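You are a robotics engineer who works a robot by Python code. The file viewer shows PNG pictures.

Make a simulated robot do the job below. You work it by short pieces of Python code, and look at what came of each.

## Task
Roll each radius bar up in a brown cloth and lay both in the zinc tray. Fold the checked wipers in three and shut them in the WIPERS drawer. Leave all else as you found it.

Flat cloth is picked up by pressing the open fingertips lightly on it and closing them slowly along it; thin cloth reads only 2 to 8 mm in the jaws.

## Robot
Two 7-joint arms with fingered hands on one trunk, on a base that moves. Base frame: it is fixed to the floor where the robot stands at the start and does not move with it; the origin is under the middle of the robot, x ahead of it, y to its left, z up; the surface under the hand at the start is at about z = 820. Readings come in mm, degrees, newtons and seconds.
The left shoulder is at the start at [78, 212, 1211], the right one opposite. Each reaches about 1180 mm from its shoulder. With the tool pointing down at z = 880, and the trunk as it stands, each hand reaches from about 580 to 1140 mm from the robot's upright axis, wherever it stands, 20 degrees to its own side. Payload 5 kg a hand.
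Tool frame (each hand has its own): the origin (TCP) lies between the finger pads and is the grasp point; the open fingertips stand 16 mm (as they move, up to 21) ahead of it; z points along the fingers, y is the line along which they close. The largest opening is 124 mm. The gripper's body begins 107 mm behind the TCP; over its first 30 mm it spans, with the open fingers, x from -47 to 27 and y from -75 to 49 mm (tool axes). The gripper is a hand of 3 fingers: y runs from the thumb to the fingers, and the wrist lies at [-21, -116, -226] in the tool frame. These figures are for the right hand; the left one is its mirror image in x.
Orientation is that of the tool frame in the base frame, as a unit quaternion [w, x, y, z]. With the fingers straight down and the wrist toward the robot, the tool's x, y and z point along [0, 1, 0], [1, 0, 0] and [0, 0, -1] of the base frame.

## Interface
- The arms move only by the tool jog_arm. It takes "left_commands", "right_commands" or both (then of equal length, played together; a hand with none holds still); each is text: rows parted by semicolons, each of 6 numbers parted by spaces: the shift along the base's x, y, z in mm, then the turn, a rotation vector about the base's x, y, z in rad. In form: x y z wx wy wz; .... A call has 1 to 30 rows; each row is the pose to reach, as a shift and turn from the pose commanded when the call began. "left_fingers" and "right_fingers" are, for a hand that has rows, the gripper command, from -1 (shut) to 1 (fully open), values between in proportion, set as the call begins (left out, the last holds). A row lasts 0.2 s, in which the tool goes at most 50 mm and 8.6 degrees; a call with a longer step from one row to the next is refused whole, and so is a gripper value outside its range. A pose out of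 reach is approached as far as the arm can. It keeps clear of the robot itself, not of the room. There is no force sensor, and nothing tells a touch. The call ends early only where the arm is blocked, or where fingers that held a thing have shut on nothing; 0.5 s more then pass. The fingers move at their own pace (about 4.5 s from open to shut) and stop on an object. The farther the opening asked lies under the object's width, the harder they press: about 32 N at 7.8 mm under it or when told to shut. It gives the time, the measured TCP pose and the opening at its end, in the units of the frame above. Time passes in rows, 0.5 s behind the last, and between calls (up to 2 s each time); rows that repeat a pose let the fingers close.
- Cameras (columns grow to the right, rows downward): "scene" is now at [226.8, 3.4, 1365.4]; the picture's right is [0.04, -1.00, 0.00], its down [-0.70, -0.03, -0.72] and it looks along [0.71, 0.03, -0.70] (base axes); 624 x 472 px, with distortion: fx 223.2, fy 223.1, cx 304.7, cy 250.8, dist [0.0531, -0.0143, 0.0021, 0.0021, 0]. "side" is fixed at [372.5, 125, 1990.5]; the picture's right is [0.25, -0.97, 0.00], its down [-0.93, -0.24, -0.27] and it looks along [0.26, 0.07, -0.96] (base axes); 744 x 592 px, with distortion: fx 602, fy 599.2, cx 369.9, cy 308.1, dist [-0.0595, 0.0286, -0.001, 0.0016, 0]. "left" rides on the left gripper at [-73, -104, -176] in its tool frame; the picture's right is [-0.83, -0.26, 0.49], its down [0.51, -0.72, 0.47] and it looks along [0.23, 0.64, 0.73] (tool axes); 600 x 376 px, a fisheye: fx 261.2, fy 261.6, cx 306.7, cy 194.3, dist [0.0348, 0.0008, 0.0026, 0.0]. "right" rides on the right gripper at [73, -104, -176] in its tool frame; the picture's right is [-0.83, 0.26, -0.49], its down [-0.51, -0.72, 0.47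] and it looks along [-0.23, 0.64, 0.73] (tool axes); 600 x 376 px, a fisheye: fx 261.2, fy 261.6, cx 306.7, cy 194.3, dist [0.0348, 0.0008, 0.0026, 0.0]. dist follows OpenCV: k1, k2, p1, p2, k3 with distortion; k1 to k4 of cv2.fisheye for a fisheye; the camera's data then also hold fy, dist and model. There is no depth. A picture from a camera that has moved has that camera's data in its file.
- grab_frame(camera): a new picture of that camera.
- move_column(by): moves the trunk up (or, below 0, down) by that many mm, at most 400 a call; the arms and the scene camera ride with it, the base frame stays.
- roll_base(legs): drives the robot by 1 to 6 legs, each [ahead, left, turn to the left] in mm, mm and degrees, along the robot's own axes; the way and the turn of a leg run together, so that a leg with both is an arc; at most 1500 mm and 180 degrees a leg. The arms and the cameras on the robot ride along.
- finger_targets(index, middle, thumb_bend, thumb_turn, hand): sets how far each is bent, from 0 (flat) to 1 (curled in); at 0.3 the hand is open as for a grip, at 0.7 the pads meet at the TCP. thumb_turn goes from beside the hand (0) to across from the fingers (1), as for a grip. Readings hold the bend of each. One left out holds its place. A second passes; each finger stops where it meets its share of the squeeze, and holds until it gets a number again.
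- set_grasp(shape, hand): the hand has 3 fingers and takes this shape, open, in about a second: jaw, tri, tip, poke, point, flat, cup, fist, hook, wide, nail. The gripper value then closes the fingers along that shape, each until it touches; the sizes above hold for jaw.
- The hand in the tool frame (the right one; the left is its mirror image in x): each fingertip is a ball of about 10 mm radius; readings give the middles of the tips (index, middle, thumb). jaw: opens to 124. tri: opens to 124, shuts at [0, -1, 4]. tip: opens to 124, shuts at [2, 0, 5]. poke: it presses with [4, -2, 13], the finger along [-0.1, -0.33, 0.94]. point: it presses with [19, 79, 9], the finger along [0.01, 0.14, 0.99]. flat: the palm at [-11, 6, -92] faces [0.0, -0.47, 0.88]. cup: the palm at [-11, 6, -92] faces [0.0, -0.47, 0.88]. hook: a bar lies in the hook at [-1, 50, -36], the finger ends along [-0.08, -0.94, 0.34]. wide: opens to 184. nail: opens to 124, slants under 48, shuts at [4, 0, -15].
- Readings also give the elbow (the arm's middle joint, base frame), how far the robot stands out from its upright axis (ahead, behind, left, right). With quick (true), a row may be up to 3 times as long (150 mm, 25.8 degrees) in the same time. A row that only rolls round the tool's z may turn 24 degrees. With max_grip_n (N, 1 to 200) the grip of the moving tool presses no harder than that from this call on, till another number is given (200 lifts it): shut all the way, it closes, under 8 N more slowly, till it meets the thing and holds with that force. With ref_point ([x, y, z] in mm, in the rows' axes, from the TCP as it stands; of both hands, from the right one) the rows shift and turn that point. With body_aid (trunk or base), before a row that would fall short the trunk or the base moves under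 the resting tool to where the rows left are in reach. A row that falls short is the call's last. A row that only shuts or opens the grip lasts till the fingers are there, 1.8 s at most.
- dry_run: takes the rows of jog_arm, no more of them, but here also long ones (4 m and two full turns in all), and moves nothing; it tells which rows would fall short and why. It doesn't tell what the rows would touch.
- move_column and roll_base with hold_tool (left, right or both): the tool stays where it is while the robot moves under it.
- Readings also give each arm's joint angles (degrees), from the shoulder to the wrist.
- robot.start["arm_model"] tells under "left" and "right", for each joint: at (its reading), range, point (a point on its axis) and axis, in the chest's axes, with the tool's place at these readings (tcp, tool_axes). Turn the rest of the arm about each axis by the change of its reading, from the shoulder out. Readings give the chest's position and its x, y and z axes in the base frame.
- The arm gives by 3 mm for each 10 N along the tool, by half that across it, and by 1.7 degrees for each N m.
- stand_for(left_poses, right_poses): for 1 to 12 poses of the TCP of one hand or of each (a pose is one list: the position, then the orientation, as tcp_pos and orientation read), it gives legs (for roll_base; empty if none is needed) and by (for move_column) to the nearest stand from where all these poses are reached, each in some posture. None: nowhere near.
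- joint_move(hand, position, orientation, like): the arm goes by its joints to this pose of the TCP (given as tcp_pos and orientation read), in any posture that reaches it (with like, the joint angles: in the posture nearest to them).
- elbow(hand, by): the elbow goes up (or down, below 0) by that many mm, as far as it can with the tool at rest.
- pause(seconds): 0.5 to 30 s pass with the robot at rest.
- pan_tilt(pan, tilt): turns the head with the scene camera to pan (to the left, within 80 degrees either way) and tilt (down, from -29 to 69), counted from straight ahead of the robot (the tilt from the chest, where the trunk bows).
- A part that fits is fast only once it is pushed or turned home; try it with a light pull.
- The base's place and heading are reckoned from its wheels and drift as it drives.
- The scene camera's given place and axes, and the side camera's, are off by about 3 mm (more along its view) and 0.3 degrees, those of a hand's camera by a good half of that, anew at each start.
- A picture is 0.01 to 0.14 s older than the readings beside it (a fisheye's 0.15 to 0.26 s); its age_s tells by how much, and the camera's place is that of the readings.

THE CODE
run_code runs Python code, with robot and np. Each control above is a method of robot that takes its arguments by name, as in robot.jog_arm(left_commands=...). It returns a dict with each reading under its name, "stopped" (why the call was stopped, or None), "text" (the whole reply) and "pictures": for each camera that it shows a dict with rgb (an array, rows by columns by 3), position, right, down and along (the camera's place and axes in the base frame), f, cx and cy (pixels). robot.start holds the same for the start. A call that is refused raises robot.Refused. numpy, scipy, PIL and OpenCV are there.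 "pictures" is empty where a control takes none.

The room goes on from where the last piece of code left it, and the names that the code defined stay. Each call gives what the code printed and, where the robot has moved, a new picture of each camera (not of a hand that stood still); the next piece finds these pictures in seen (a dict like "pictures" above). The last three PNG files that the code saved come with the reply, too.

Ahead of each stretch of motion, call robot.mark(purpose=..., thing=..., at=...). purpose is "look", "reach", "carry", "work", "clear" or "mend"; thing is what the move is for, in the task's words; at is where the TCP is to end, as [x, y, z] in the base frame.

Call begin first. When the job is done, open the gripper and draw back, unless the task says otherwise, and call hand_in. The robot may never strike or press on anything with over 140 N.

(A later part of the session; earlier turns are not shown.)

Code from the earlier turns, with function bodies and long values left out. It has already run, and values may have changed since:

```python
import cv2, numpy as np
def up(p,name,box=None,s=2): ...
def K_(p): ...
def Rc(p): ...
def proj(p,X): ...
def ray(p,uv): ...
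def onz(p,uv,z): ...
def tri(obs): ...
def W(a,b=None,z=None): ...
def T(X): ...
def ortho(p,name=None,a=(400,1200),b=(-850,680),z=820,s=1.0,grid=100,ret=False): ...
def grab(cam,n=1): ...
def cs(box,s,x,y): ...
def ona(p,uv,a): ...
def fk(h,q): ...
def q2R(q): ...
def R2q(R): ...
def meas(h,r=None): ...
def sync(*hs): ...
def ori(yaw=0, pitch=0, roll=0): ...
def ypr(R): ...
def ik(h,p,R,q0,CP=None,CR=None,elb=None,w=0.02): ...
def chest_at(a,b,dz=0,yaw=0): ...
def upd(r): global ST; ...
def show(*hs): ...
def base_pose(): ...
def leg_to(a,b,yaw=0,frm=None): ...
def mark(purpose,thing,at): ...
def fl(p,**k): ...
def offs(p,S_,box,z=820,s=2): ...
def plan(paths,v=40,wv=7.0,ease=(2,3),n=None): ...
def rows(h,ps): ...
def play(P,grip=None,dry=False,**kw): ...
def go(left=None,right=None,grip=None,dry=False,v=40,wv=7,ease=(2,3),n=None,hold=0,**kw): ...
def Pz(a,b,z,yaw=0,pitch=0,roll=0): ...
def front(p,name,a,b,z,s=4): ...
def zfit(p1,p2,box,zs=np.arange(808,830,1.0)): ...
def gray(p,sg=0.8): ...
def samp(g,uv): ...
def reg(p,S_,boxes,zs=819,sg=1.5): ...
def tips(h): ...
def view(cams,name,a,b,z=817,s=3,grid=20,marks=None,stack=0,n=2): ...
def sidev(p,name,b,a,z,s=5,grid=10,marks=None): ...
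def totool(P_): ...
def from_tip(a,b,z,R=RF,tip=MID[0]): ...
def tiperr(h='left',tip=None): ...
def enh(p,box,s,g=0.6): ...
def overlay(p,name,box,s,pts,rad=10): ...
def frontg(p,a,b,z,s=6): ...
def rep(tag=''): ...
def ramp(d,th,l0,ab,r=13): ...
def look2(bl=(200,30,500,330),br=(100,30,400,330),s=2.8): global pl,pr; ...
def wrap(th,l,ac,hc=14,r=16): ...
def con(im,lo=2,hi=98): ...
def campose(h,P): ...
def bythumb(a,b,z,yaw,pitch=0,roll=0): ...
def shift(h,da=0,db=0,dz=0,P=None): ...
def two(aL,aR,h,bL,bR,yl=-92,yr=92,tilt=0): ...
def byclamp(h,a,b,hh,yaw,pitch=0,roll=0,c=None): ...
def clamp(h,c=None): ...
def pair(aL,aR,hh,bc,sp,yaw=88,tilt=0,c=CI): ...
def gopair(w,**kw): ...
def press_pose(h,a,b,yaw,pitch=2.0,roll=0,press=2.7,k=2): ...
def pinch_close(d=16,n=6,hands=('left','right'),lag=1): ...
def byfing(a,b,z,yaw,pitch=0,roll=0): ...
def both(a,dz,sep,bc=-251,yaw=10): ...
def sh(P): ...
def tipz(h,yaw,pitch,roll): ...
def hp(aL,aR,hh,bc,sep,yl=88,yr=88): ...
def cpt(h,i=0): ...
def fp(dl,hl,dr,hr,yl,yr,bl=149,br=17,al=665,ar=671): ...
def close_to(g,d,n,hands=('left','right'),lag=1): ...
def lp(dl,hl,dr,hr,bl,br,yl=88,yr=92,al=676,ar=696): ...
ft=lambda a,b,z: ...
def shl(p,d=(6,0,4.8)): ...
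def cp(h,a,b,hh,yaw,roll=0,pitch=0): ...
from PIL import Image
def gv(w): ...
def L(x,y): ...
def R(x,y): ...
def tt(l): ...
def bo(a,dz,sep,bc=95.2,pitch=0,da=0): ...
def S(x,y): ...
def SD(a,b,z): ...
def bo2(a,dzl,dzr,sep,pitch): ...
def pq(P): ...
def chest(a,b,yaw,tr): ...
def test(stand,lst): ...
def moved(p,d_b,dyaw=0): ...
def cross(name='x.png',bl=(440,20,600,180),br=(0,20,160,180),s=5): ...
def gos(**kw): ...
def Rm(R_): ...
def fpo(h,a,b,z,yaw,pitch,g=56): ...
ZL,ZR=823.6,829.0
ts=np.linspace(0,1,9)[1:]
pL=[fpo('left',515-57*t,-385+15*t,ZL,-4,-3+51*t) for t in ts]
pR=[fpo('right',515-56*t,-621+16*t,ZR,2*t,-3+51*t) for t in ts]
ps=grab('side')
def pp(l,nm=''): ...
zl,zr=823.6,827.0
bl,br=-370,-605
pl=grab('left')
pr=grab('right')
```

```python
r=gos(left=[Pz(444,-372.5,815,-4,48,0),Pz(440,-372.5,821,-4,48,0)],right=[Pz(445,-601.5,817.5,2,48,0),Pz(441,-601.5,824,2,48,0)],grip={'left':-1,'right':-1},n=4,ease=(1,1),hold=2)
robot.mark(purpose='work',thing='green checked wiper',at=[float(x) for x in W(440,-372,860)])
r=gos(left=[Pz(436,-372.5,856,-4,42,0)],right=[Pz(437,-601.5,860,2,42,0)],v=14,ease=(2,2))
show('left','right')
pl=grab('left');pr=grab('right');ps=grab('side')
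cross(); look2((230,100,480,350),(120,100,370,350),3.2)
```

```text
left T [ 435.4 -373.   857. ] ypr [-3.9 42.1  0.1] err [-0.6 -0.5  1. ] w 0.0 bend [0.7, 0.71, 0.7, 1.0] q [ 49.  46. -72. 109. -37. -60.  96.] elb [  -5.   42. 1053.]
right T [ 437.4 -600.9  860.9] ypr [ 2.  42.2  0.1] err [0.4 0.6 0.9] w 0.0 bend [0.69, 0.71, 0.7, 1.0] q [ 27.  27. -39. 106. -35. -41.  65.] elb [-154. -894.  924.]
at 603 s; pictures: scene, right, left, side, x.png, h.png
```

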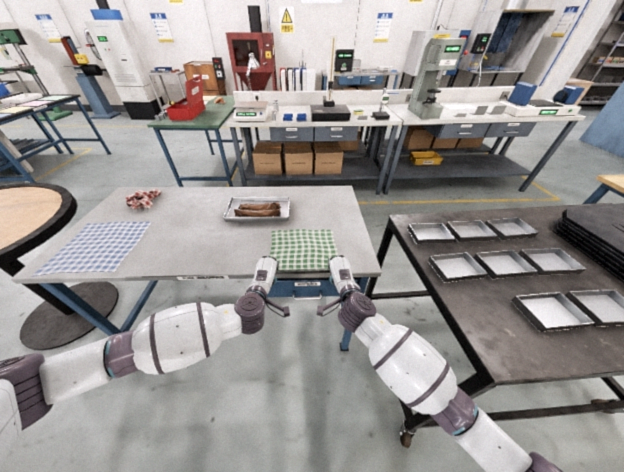

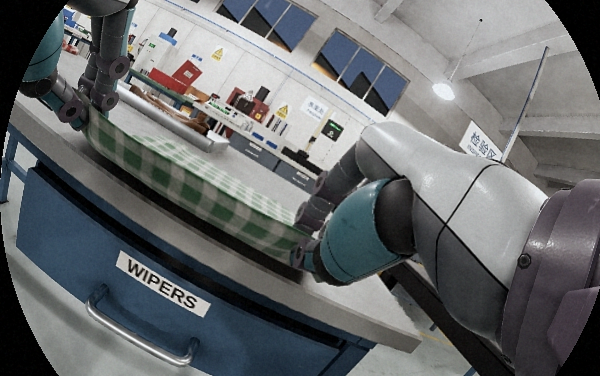

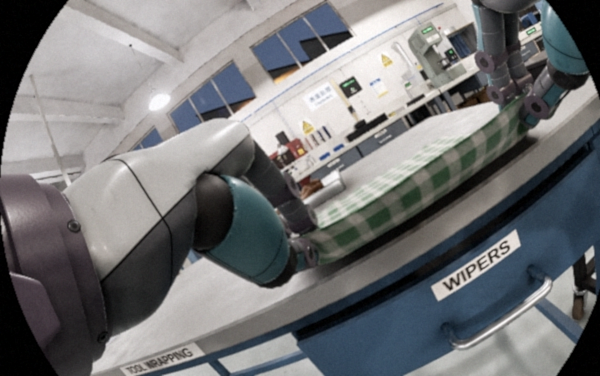

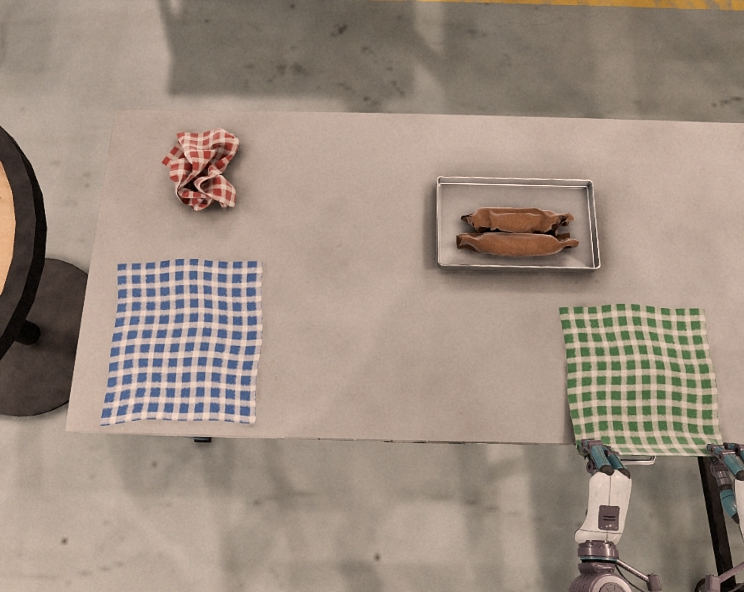

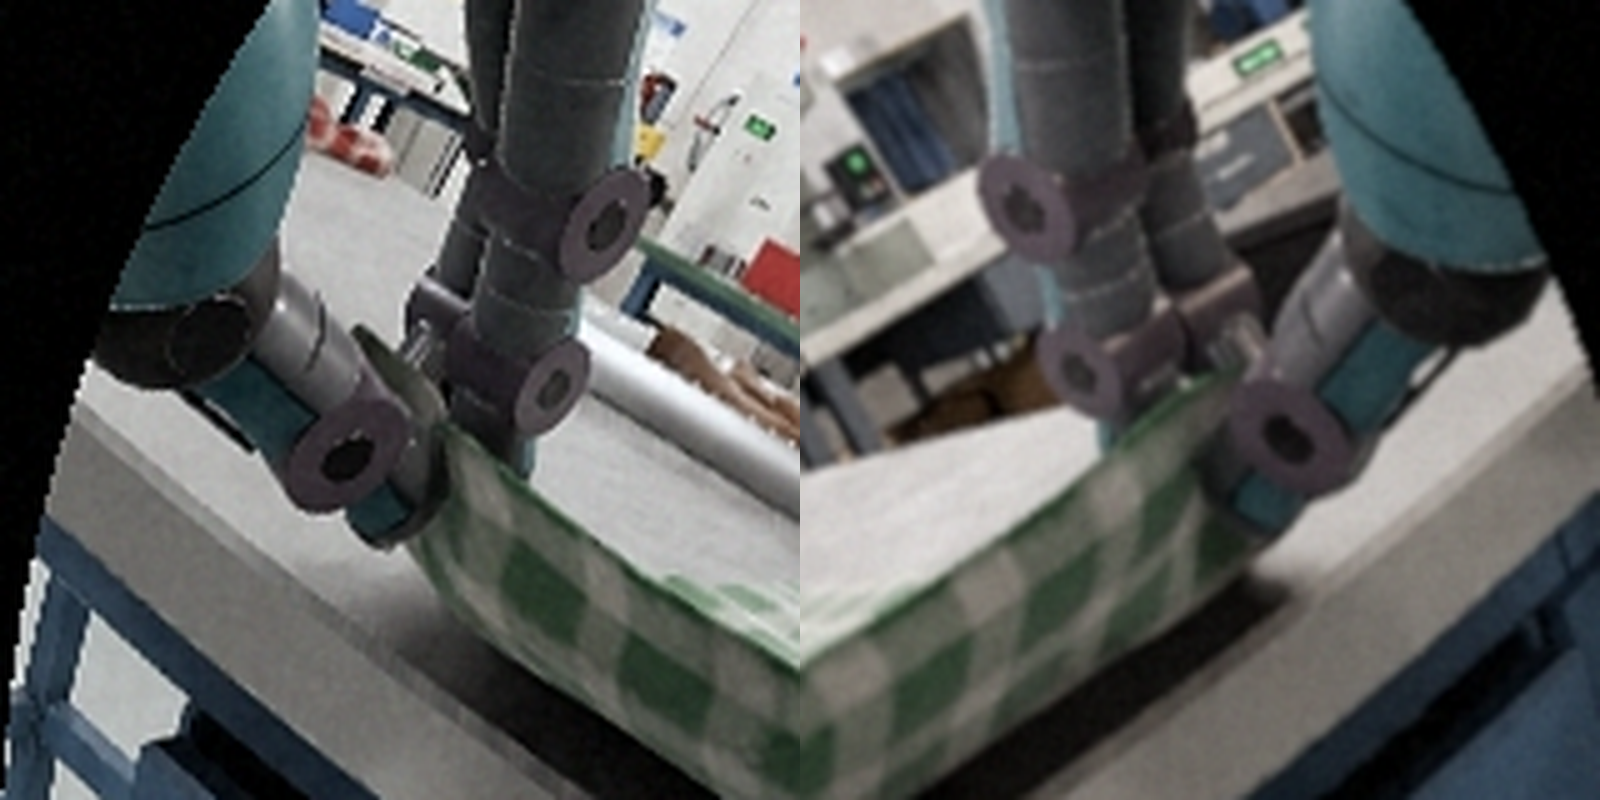

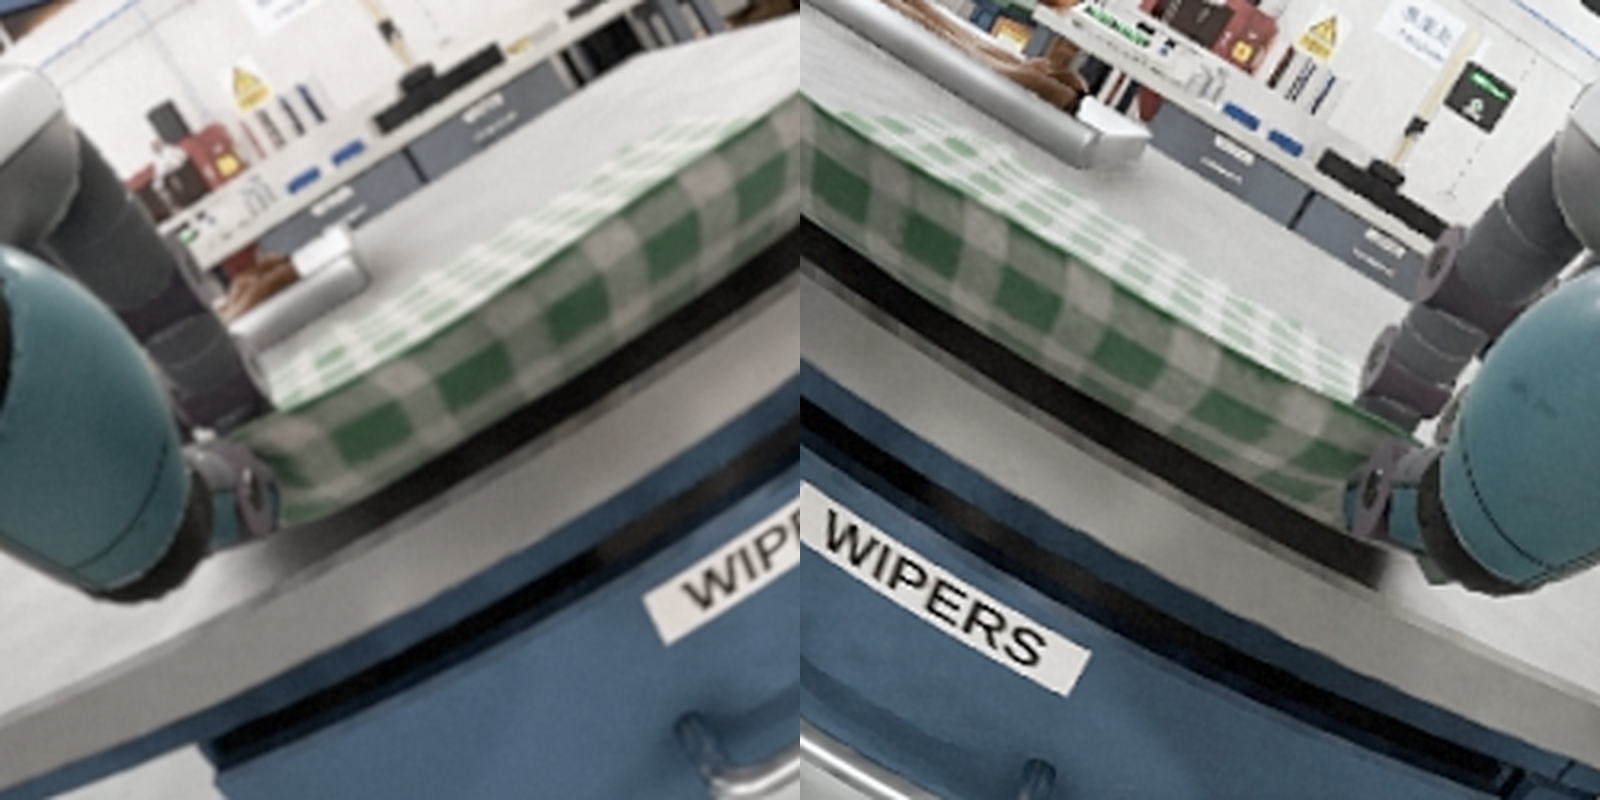

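```python
def e2(a,hh,pitch,bc=-487,sep=229,da=0):
    return Pz(a-0.5+da,bc+sep/2,817+hh,-4,pitch,0), Pz(a+0.5-da,bc-sep/2,821+hh,2,pitch,0)
def go2(w,**kw): return gos(left=[x[0] for x in w],right=[x[1] for x in w],**kw)
robot.mark(purpose='work',thing='green checked wiper',at=[float(x) for x in W(445,-372,1035)])
r=go2([e2(436,120,28),e2(447,218,12)],v=24,wv=5,ease=(2,4))
show('left','right')
pl=grab('left');pr=grab('right');ps=grab('side');psc=grab('scene')
view([ps],'s.png',(400,700),(-700,-280),z=820,s=2.6)
Image.fromarray(np.vstack([pl['rgb'],pr['rgb']])).resize((1200,1504),Image.LANCZOS).save('h.png')
a=up(psc,'c.png',(240,160,380,310),7)
```

```text
left T [ 445.8 -373.  1035.3] ypr [-3.9 12.1  0. ] err [-0.7 -0.5  0.3] w 0.0 bend [0.7, 0.71, 0.72, 1.0] q [ 73.  48. -66. 118.  27. -77.  65.] elb [  88.   51. 1173.]
right T [ 447.2 -600.8 1039.3] ypr [ 1.9 12.2  0.3] err [-0.3  0.7  0.3] w 0.0 bend [0.69, 0.72, 0.7, 1.0] q [ 55.  29. -40. 114.  19. -84.  42.] elb [  22. -919. 1032.]
at 606 s; pictures: scene, right, left, side, s.png, h.png, c.png
```

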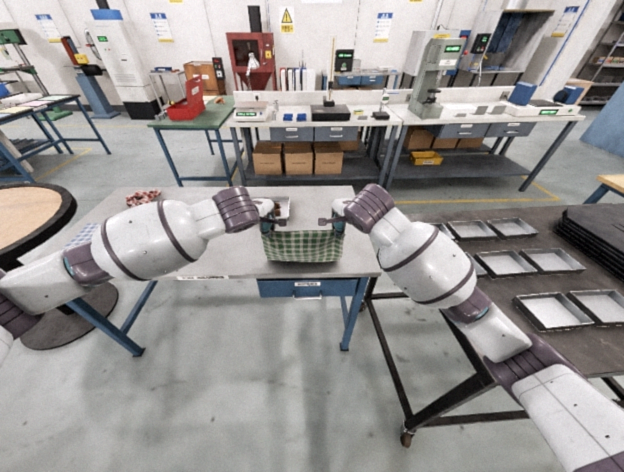

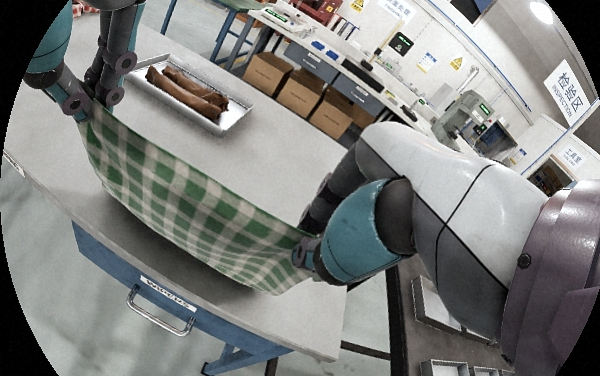

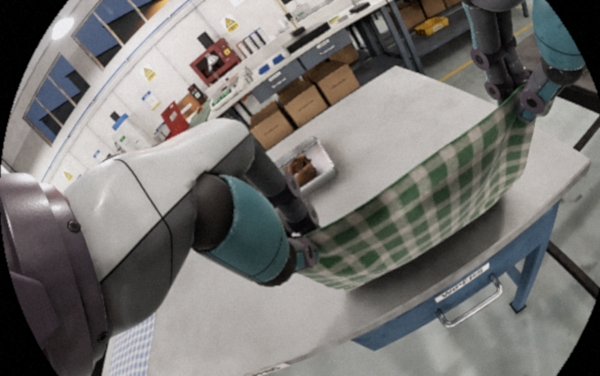

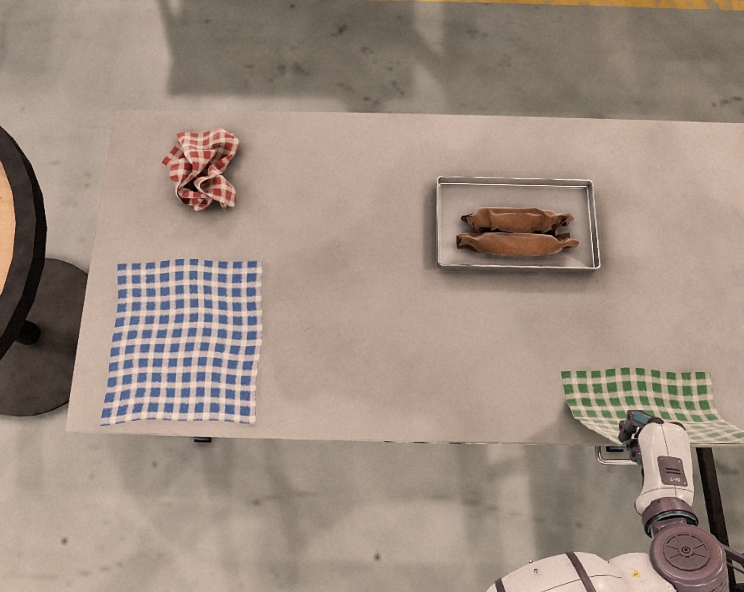

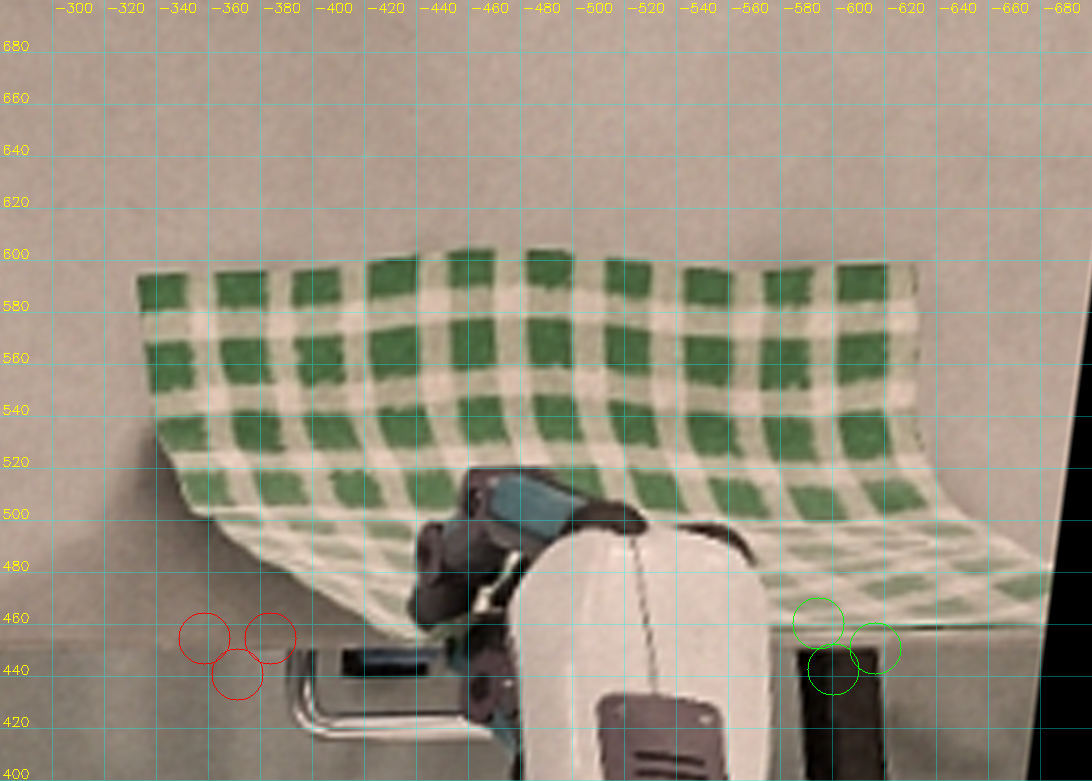

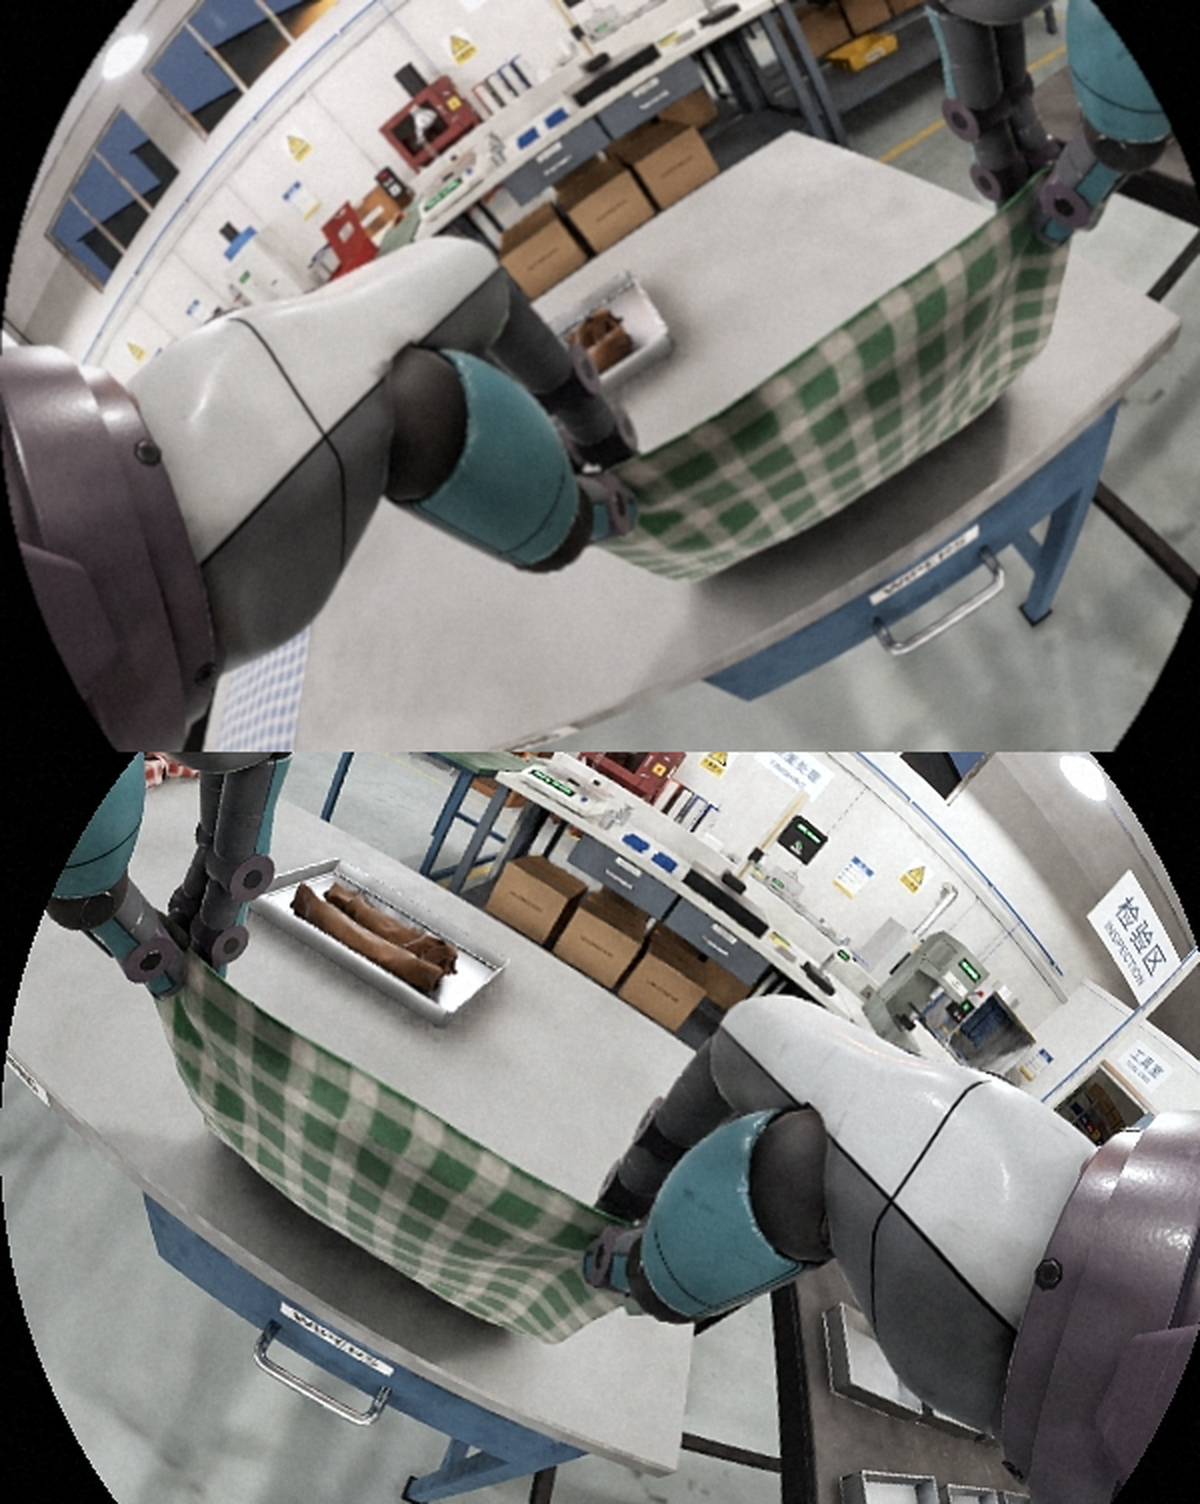

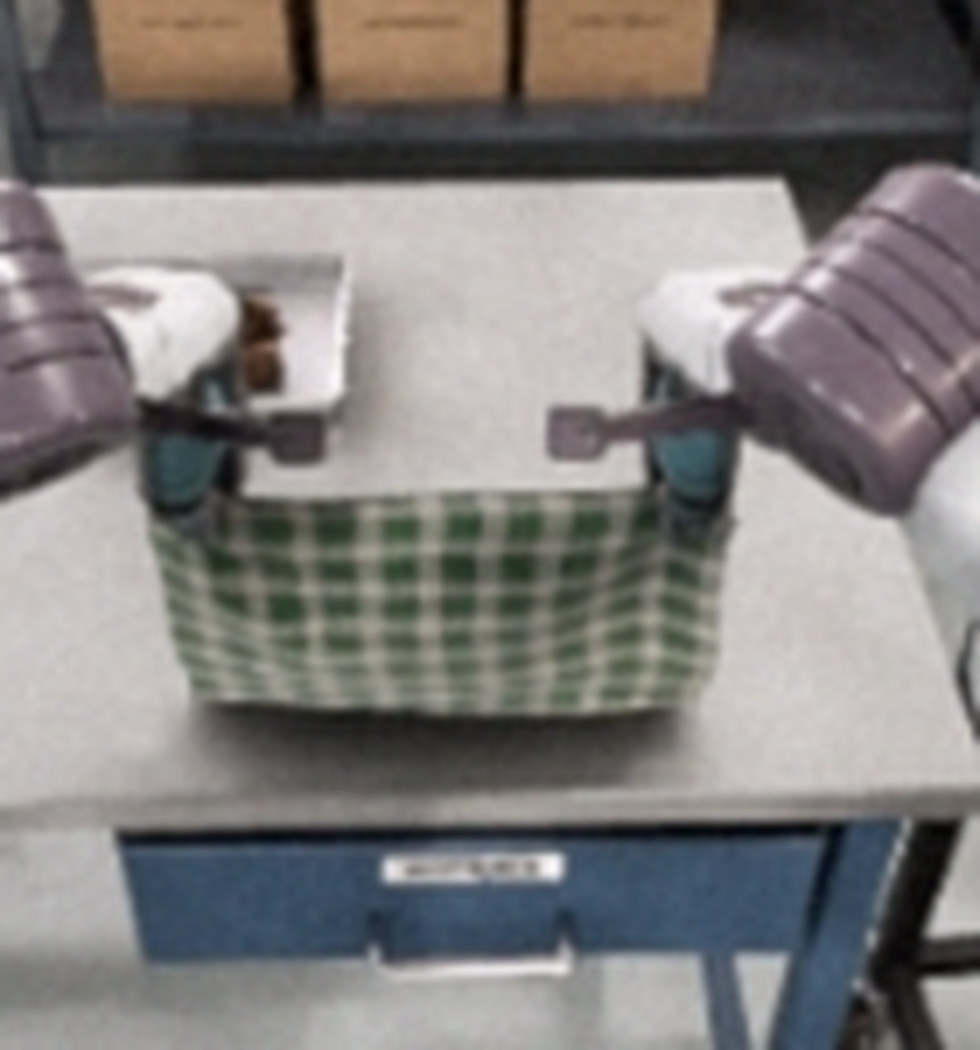

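```python
robot.mark(purpose='work',thing='green checked wiper',at=[float(x) for x in W(670,-370,880)])
r=go2([e2(482,188,9,-486),e2(545,168,4,-485),e2(620,122,0,-484),e2(668,62,0,-484)],v=22,wv=5,ease=(2,4))
show('left','right')
pl=grab('left');pr=grab('right');ps=grab('side');psc=grab('scene')
view([ps],'s.png',(430,730),(-700,-280),z=820,s=2.6)
Image.fromarray(np.vstack([pl['rgb'],pr['rgb']])).resize((1200,1504),Image.LANCZOS).save('h.png')
view([psc],'c.png',(430,730),(-700,-280),z=825,s=2.6)
```

```text
left T [ 667.2 -369.9  879.9] ypr [-4.   0.1 -0.1] err [-0.3 -0.4  0.9] w 0.0 bend [0.7, 0.71, 0.72, 1.0] q [ 78.  26. -68.  63.  42. -56.  40.] elb [ 178. -108. 1151.]
right T [ 668.4 -598.5  883.8] ypr [2.1 0.1 0.2] err [-0.1  0.   0.8] w 0.0 bend [0.68, 0.72, 0.7, 1.0] q [ 70.  11. -43.  55.  26. -62.  24.] elb [ 138. -777. 1090.]
at 609 s; pictures: scene, right, left, side, s.png, h.png, c.png
```

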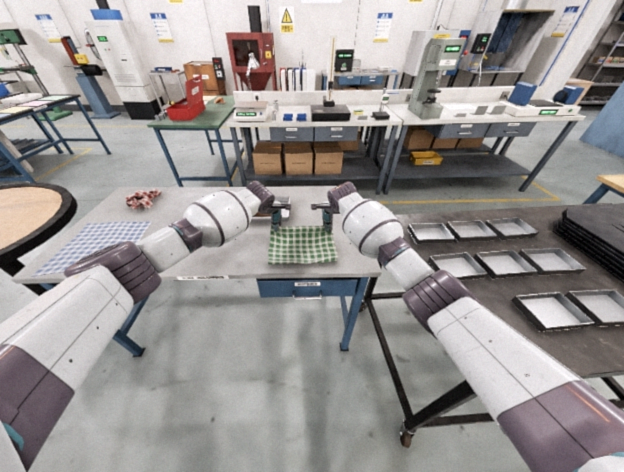

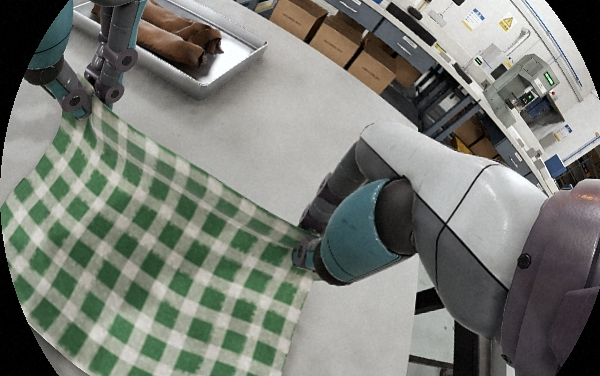

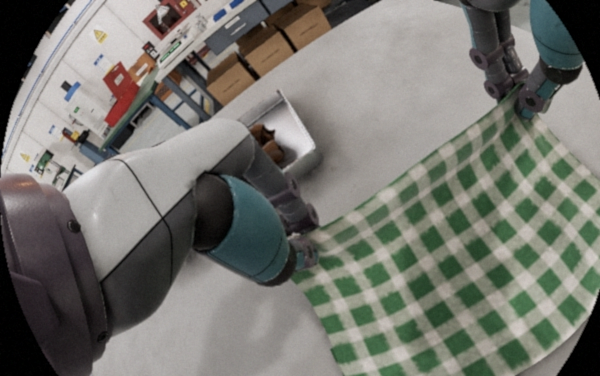

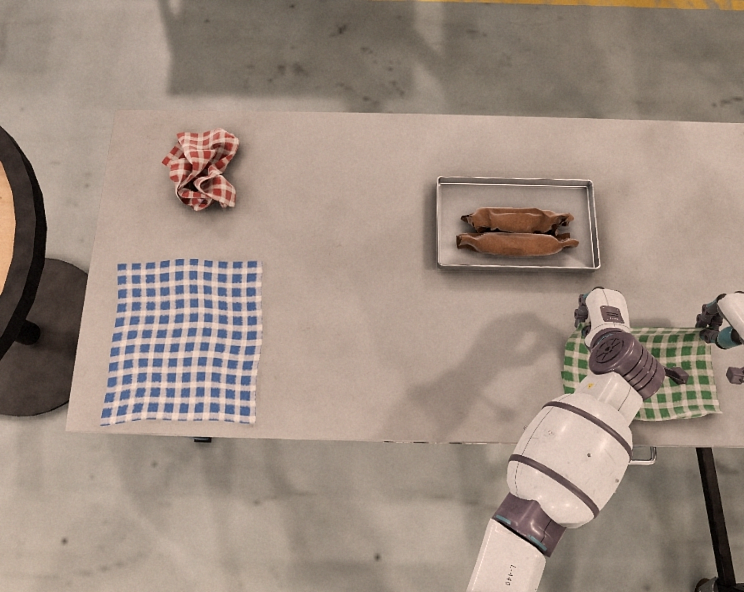

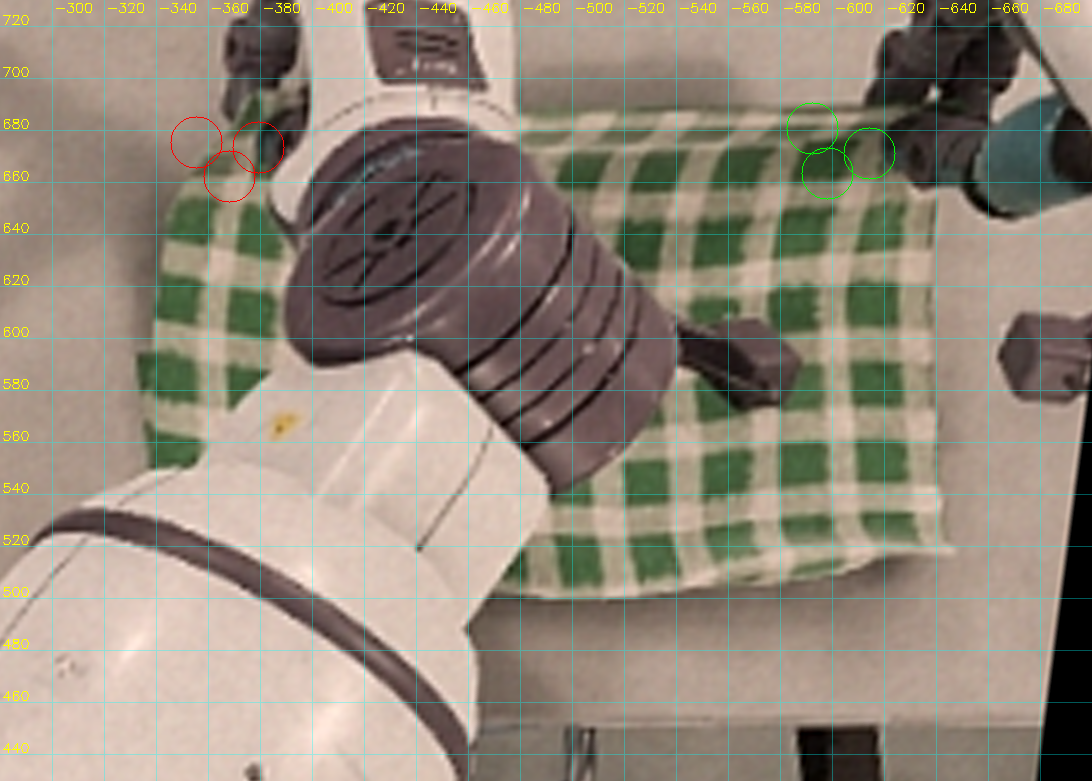

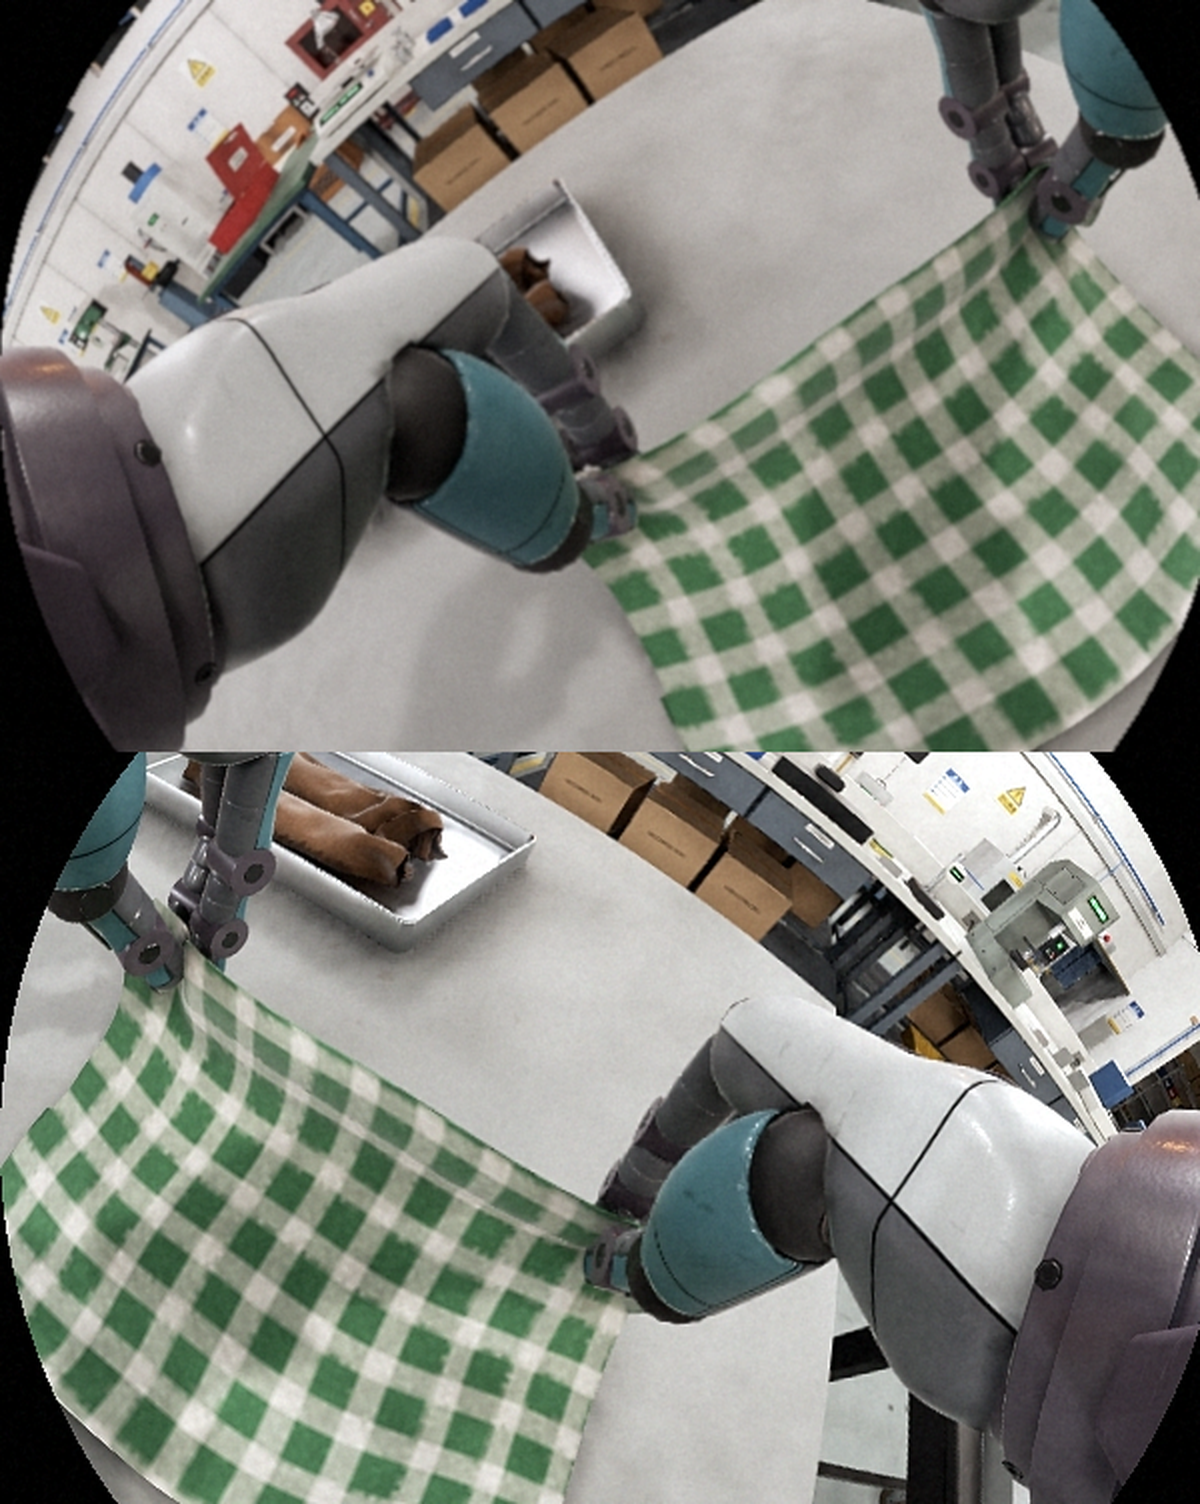

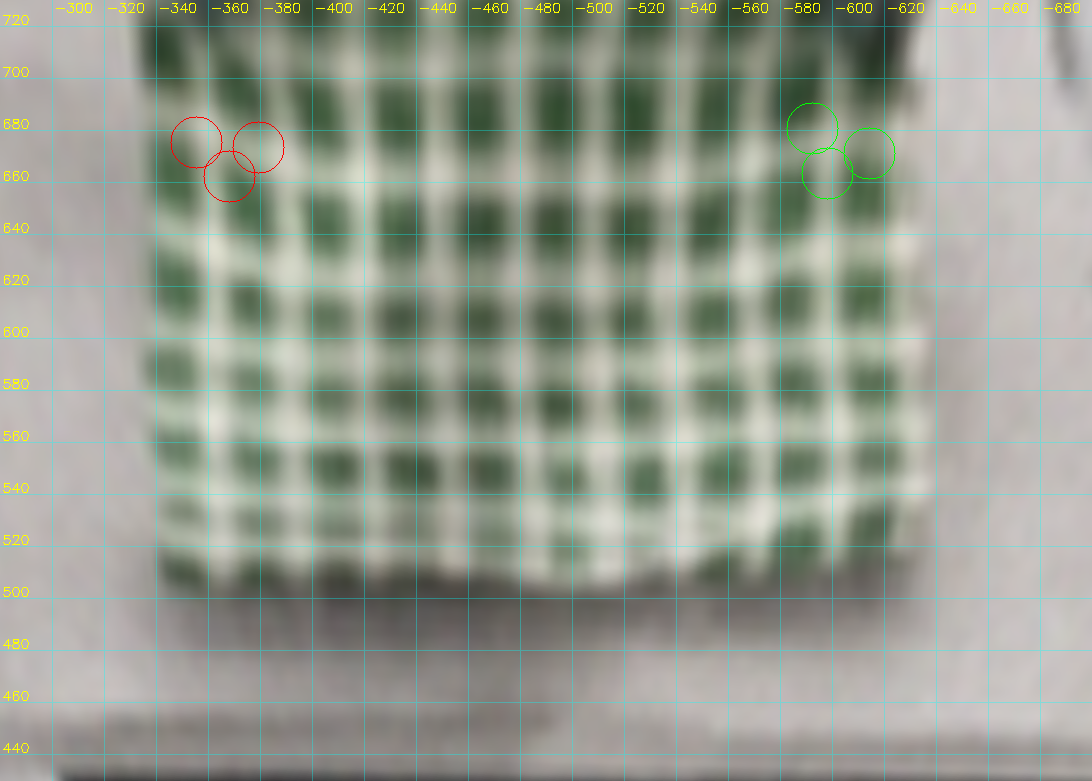

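```python
robot.mark(purpose='work',thing='green checked wiper',at=[float(x) for x in W(522,-370,850)])
r=go2([e2(630,84,6,-484),e2(580,86,16,-484),e2(540,62,27,-484),e2(523,36,33,-484)],v=18,wv=5,ease=(2,4))
show('left','right')
pl=grab('left');pr=grab('right');ps=grab('side');psc=grab('scene')
view([ps],'s.png',(430,730),(-700,-280),z=830,s=2.6)
Image.fromarray(np.vstack([pl['rgb'],pr['rgb']])).resize((1200,1504),Image.LANCZOS).save('h.png')
```

```text
left T [ 522.3 -369.7  853.3] ypr [-4.1 33.  -0.1] err [-0.2 -0.2  0.3] w 0.0 bend [0.7, 0.71, 0.72, 1.0] q [ 52.  41. -64.  99. -18. -51.  82.] elb [  31.    9. 1050.]
right T [ 523.9 -598.2  857.4] ypr [ 2.1 32.8 -0.1] err [0.4 0.3 0.4] w 0.0 bend [0.69, 0.72, 0.7, 1.0] q [ 39.  24. -40.  96. -15. -44.  52.] elb [ -64. -870.  946.]
at 613 s; pictures: scene, right, left, side, s.png, h.png
```

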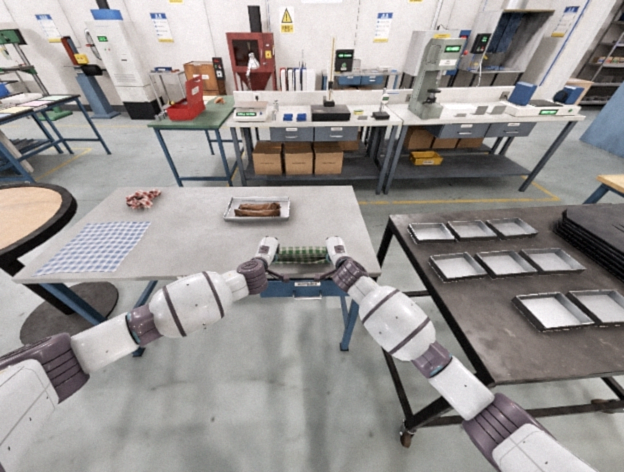

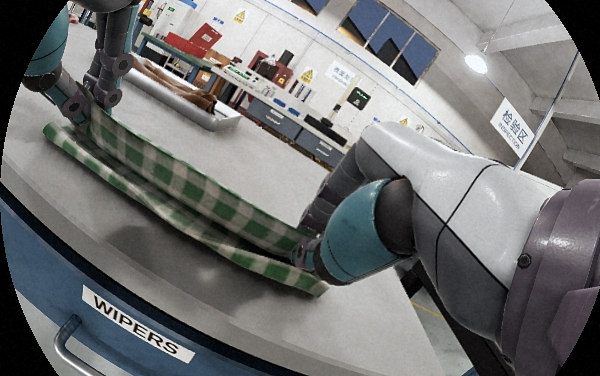

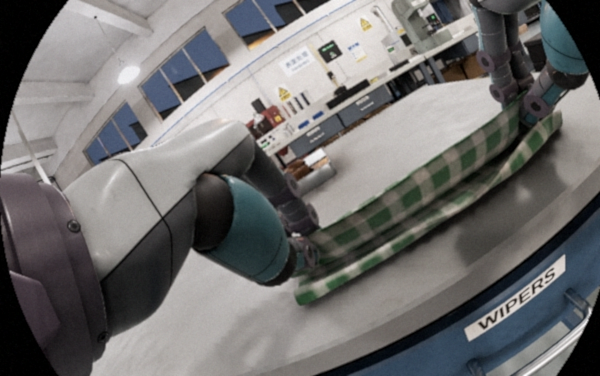

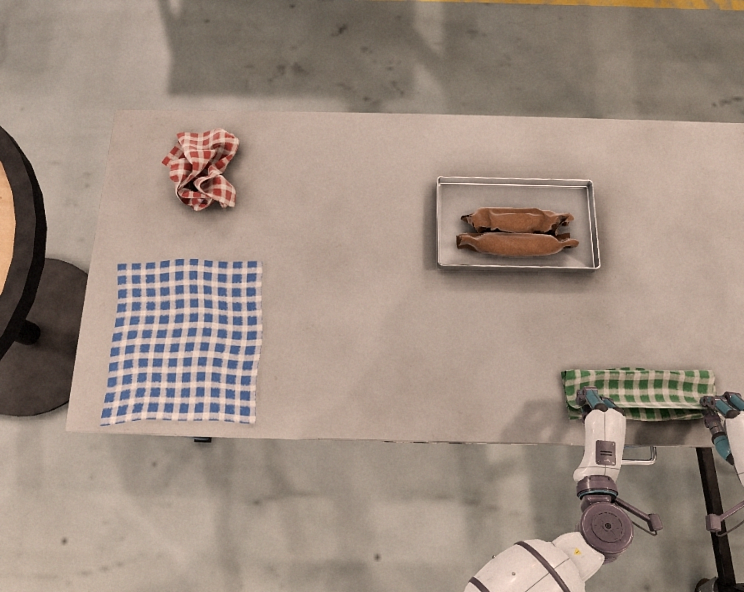

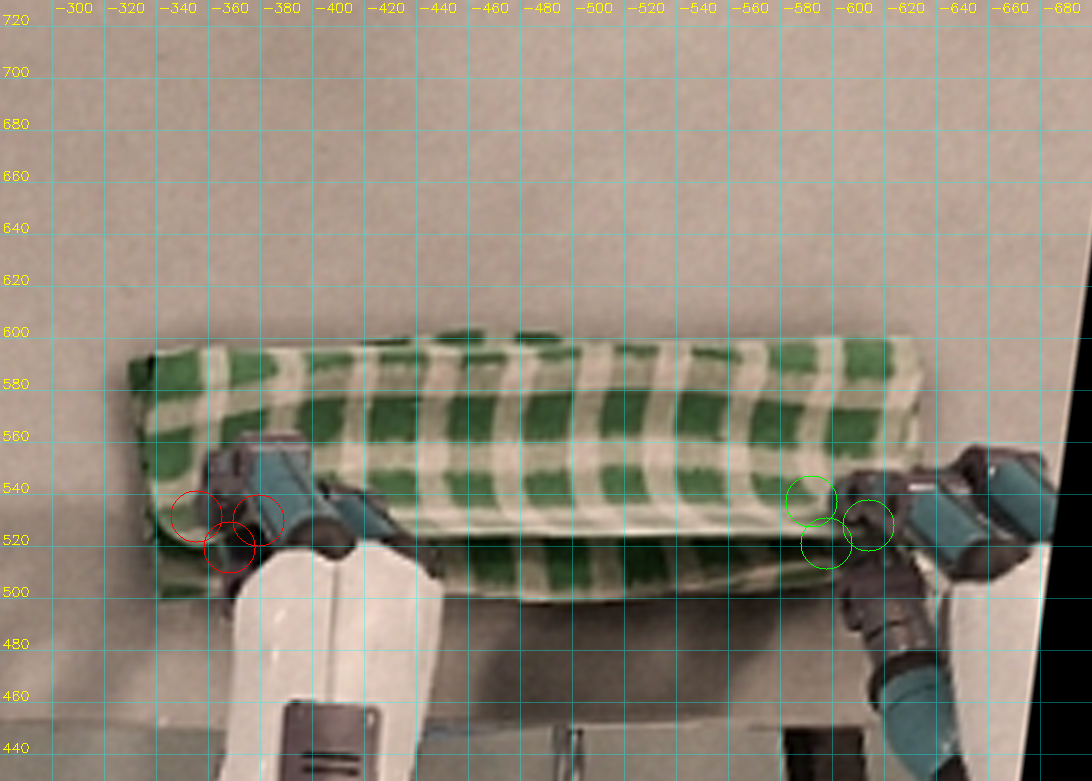

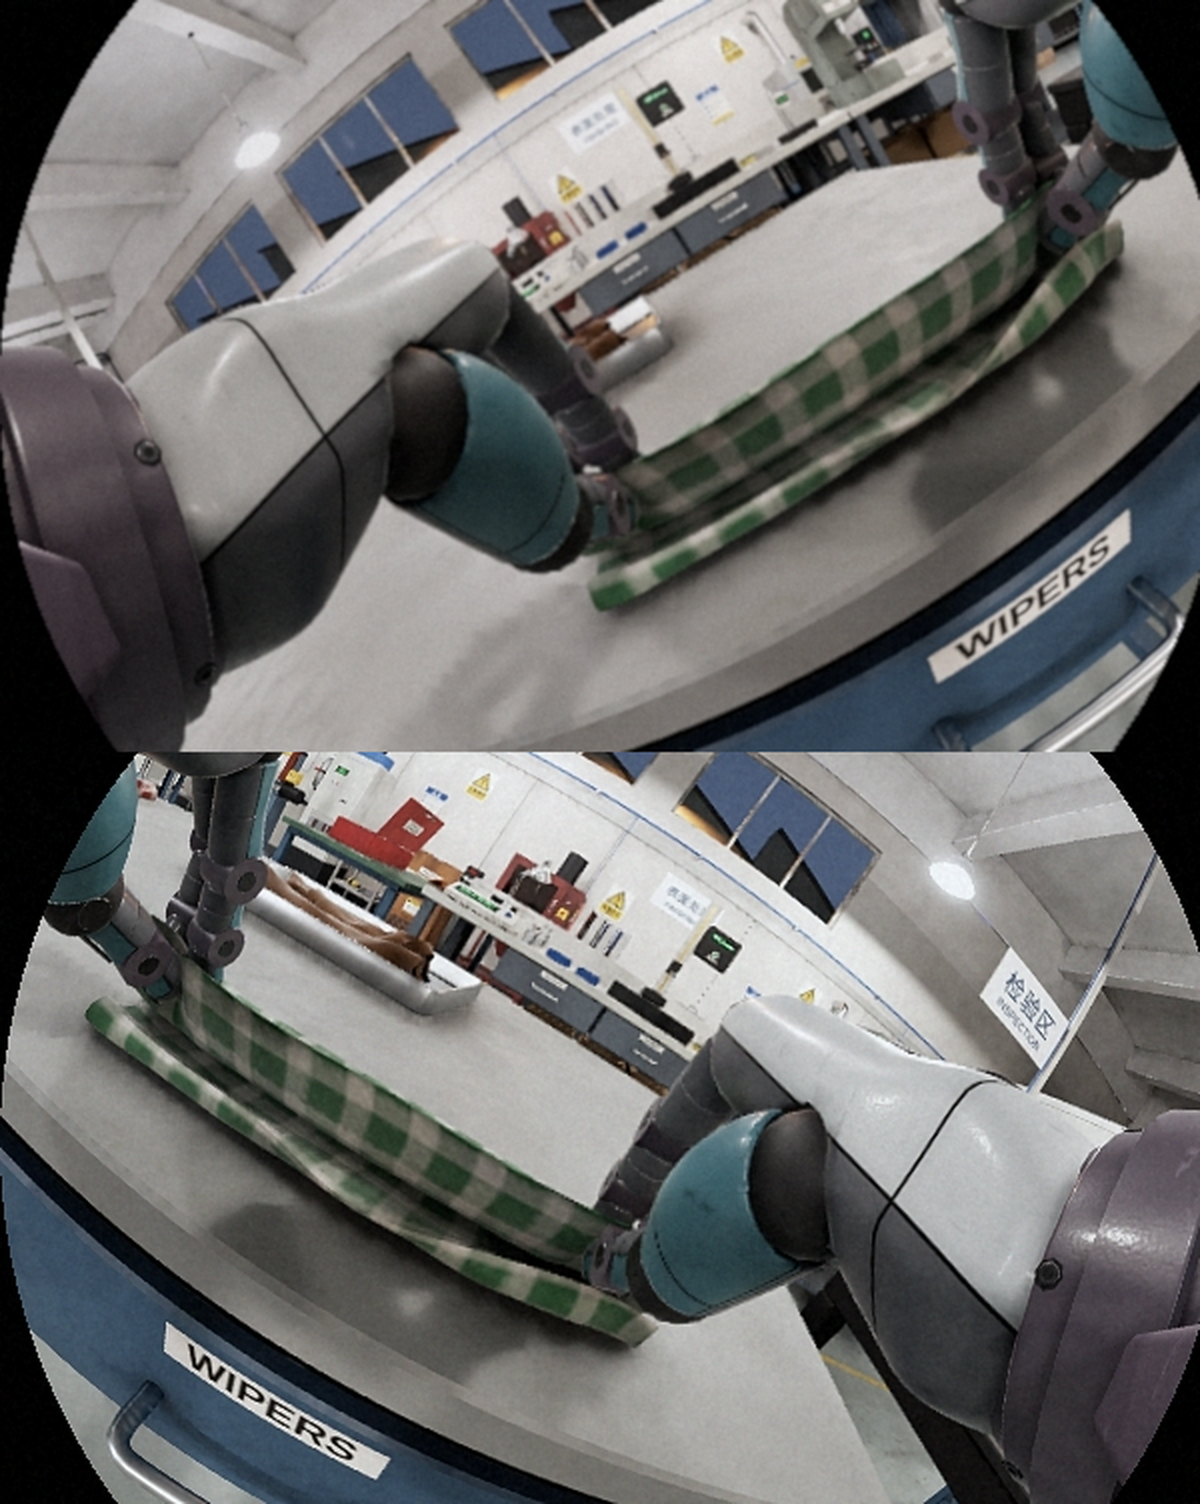

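```python
robot.mark(purpose='clear',thing='green checked wiper',at=[float(x) for x in W(470,-370,895)])
r=go2([e2(516,41,33,-484)],grip={'left':34,'right':34},n=5,ease=(1,1))
r=go2([e2(500,50,34,-484),e2(470,78,36,-484)],v=14,ease=(2,2))
show('left','right')
pl=grab('left');pr=grab('right');ps=grab('side');psc=grab('scene')
view([ps],'s.png',(430,730),(-700,-280),z=830,s=2.6)
Image.fromarray(np.vstack([pl['rgb'],pr['rgb']])).resize((1500,1880),Image.LANCZOS).save('h.png')
```

```text
left T [ 469.  -369.7  895. ] ypr [-4.1 36.   0. ] err [-0.5 -0.2  0. ] w 34.9 bend [0.59, 0.59, 0.58, 1.0] q [ 50.  45. -64. 110. -22. -57.  83.] elb [   6.   38. 1055.]
right T [ 470.6 -598.5  899.4] ypr [ 2.3 36.3 -0.2] err [ 0.1 -0.   0.4] w 35.8 bend [0.59, 0.59, 0.58, 1.0] q [ 34.  27. -39. 107. -18. -48.  53.] elb [-103. -892.  938.]
at 616 s; pictures: scene, right, left, side, s.png, h.png
```

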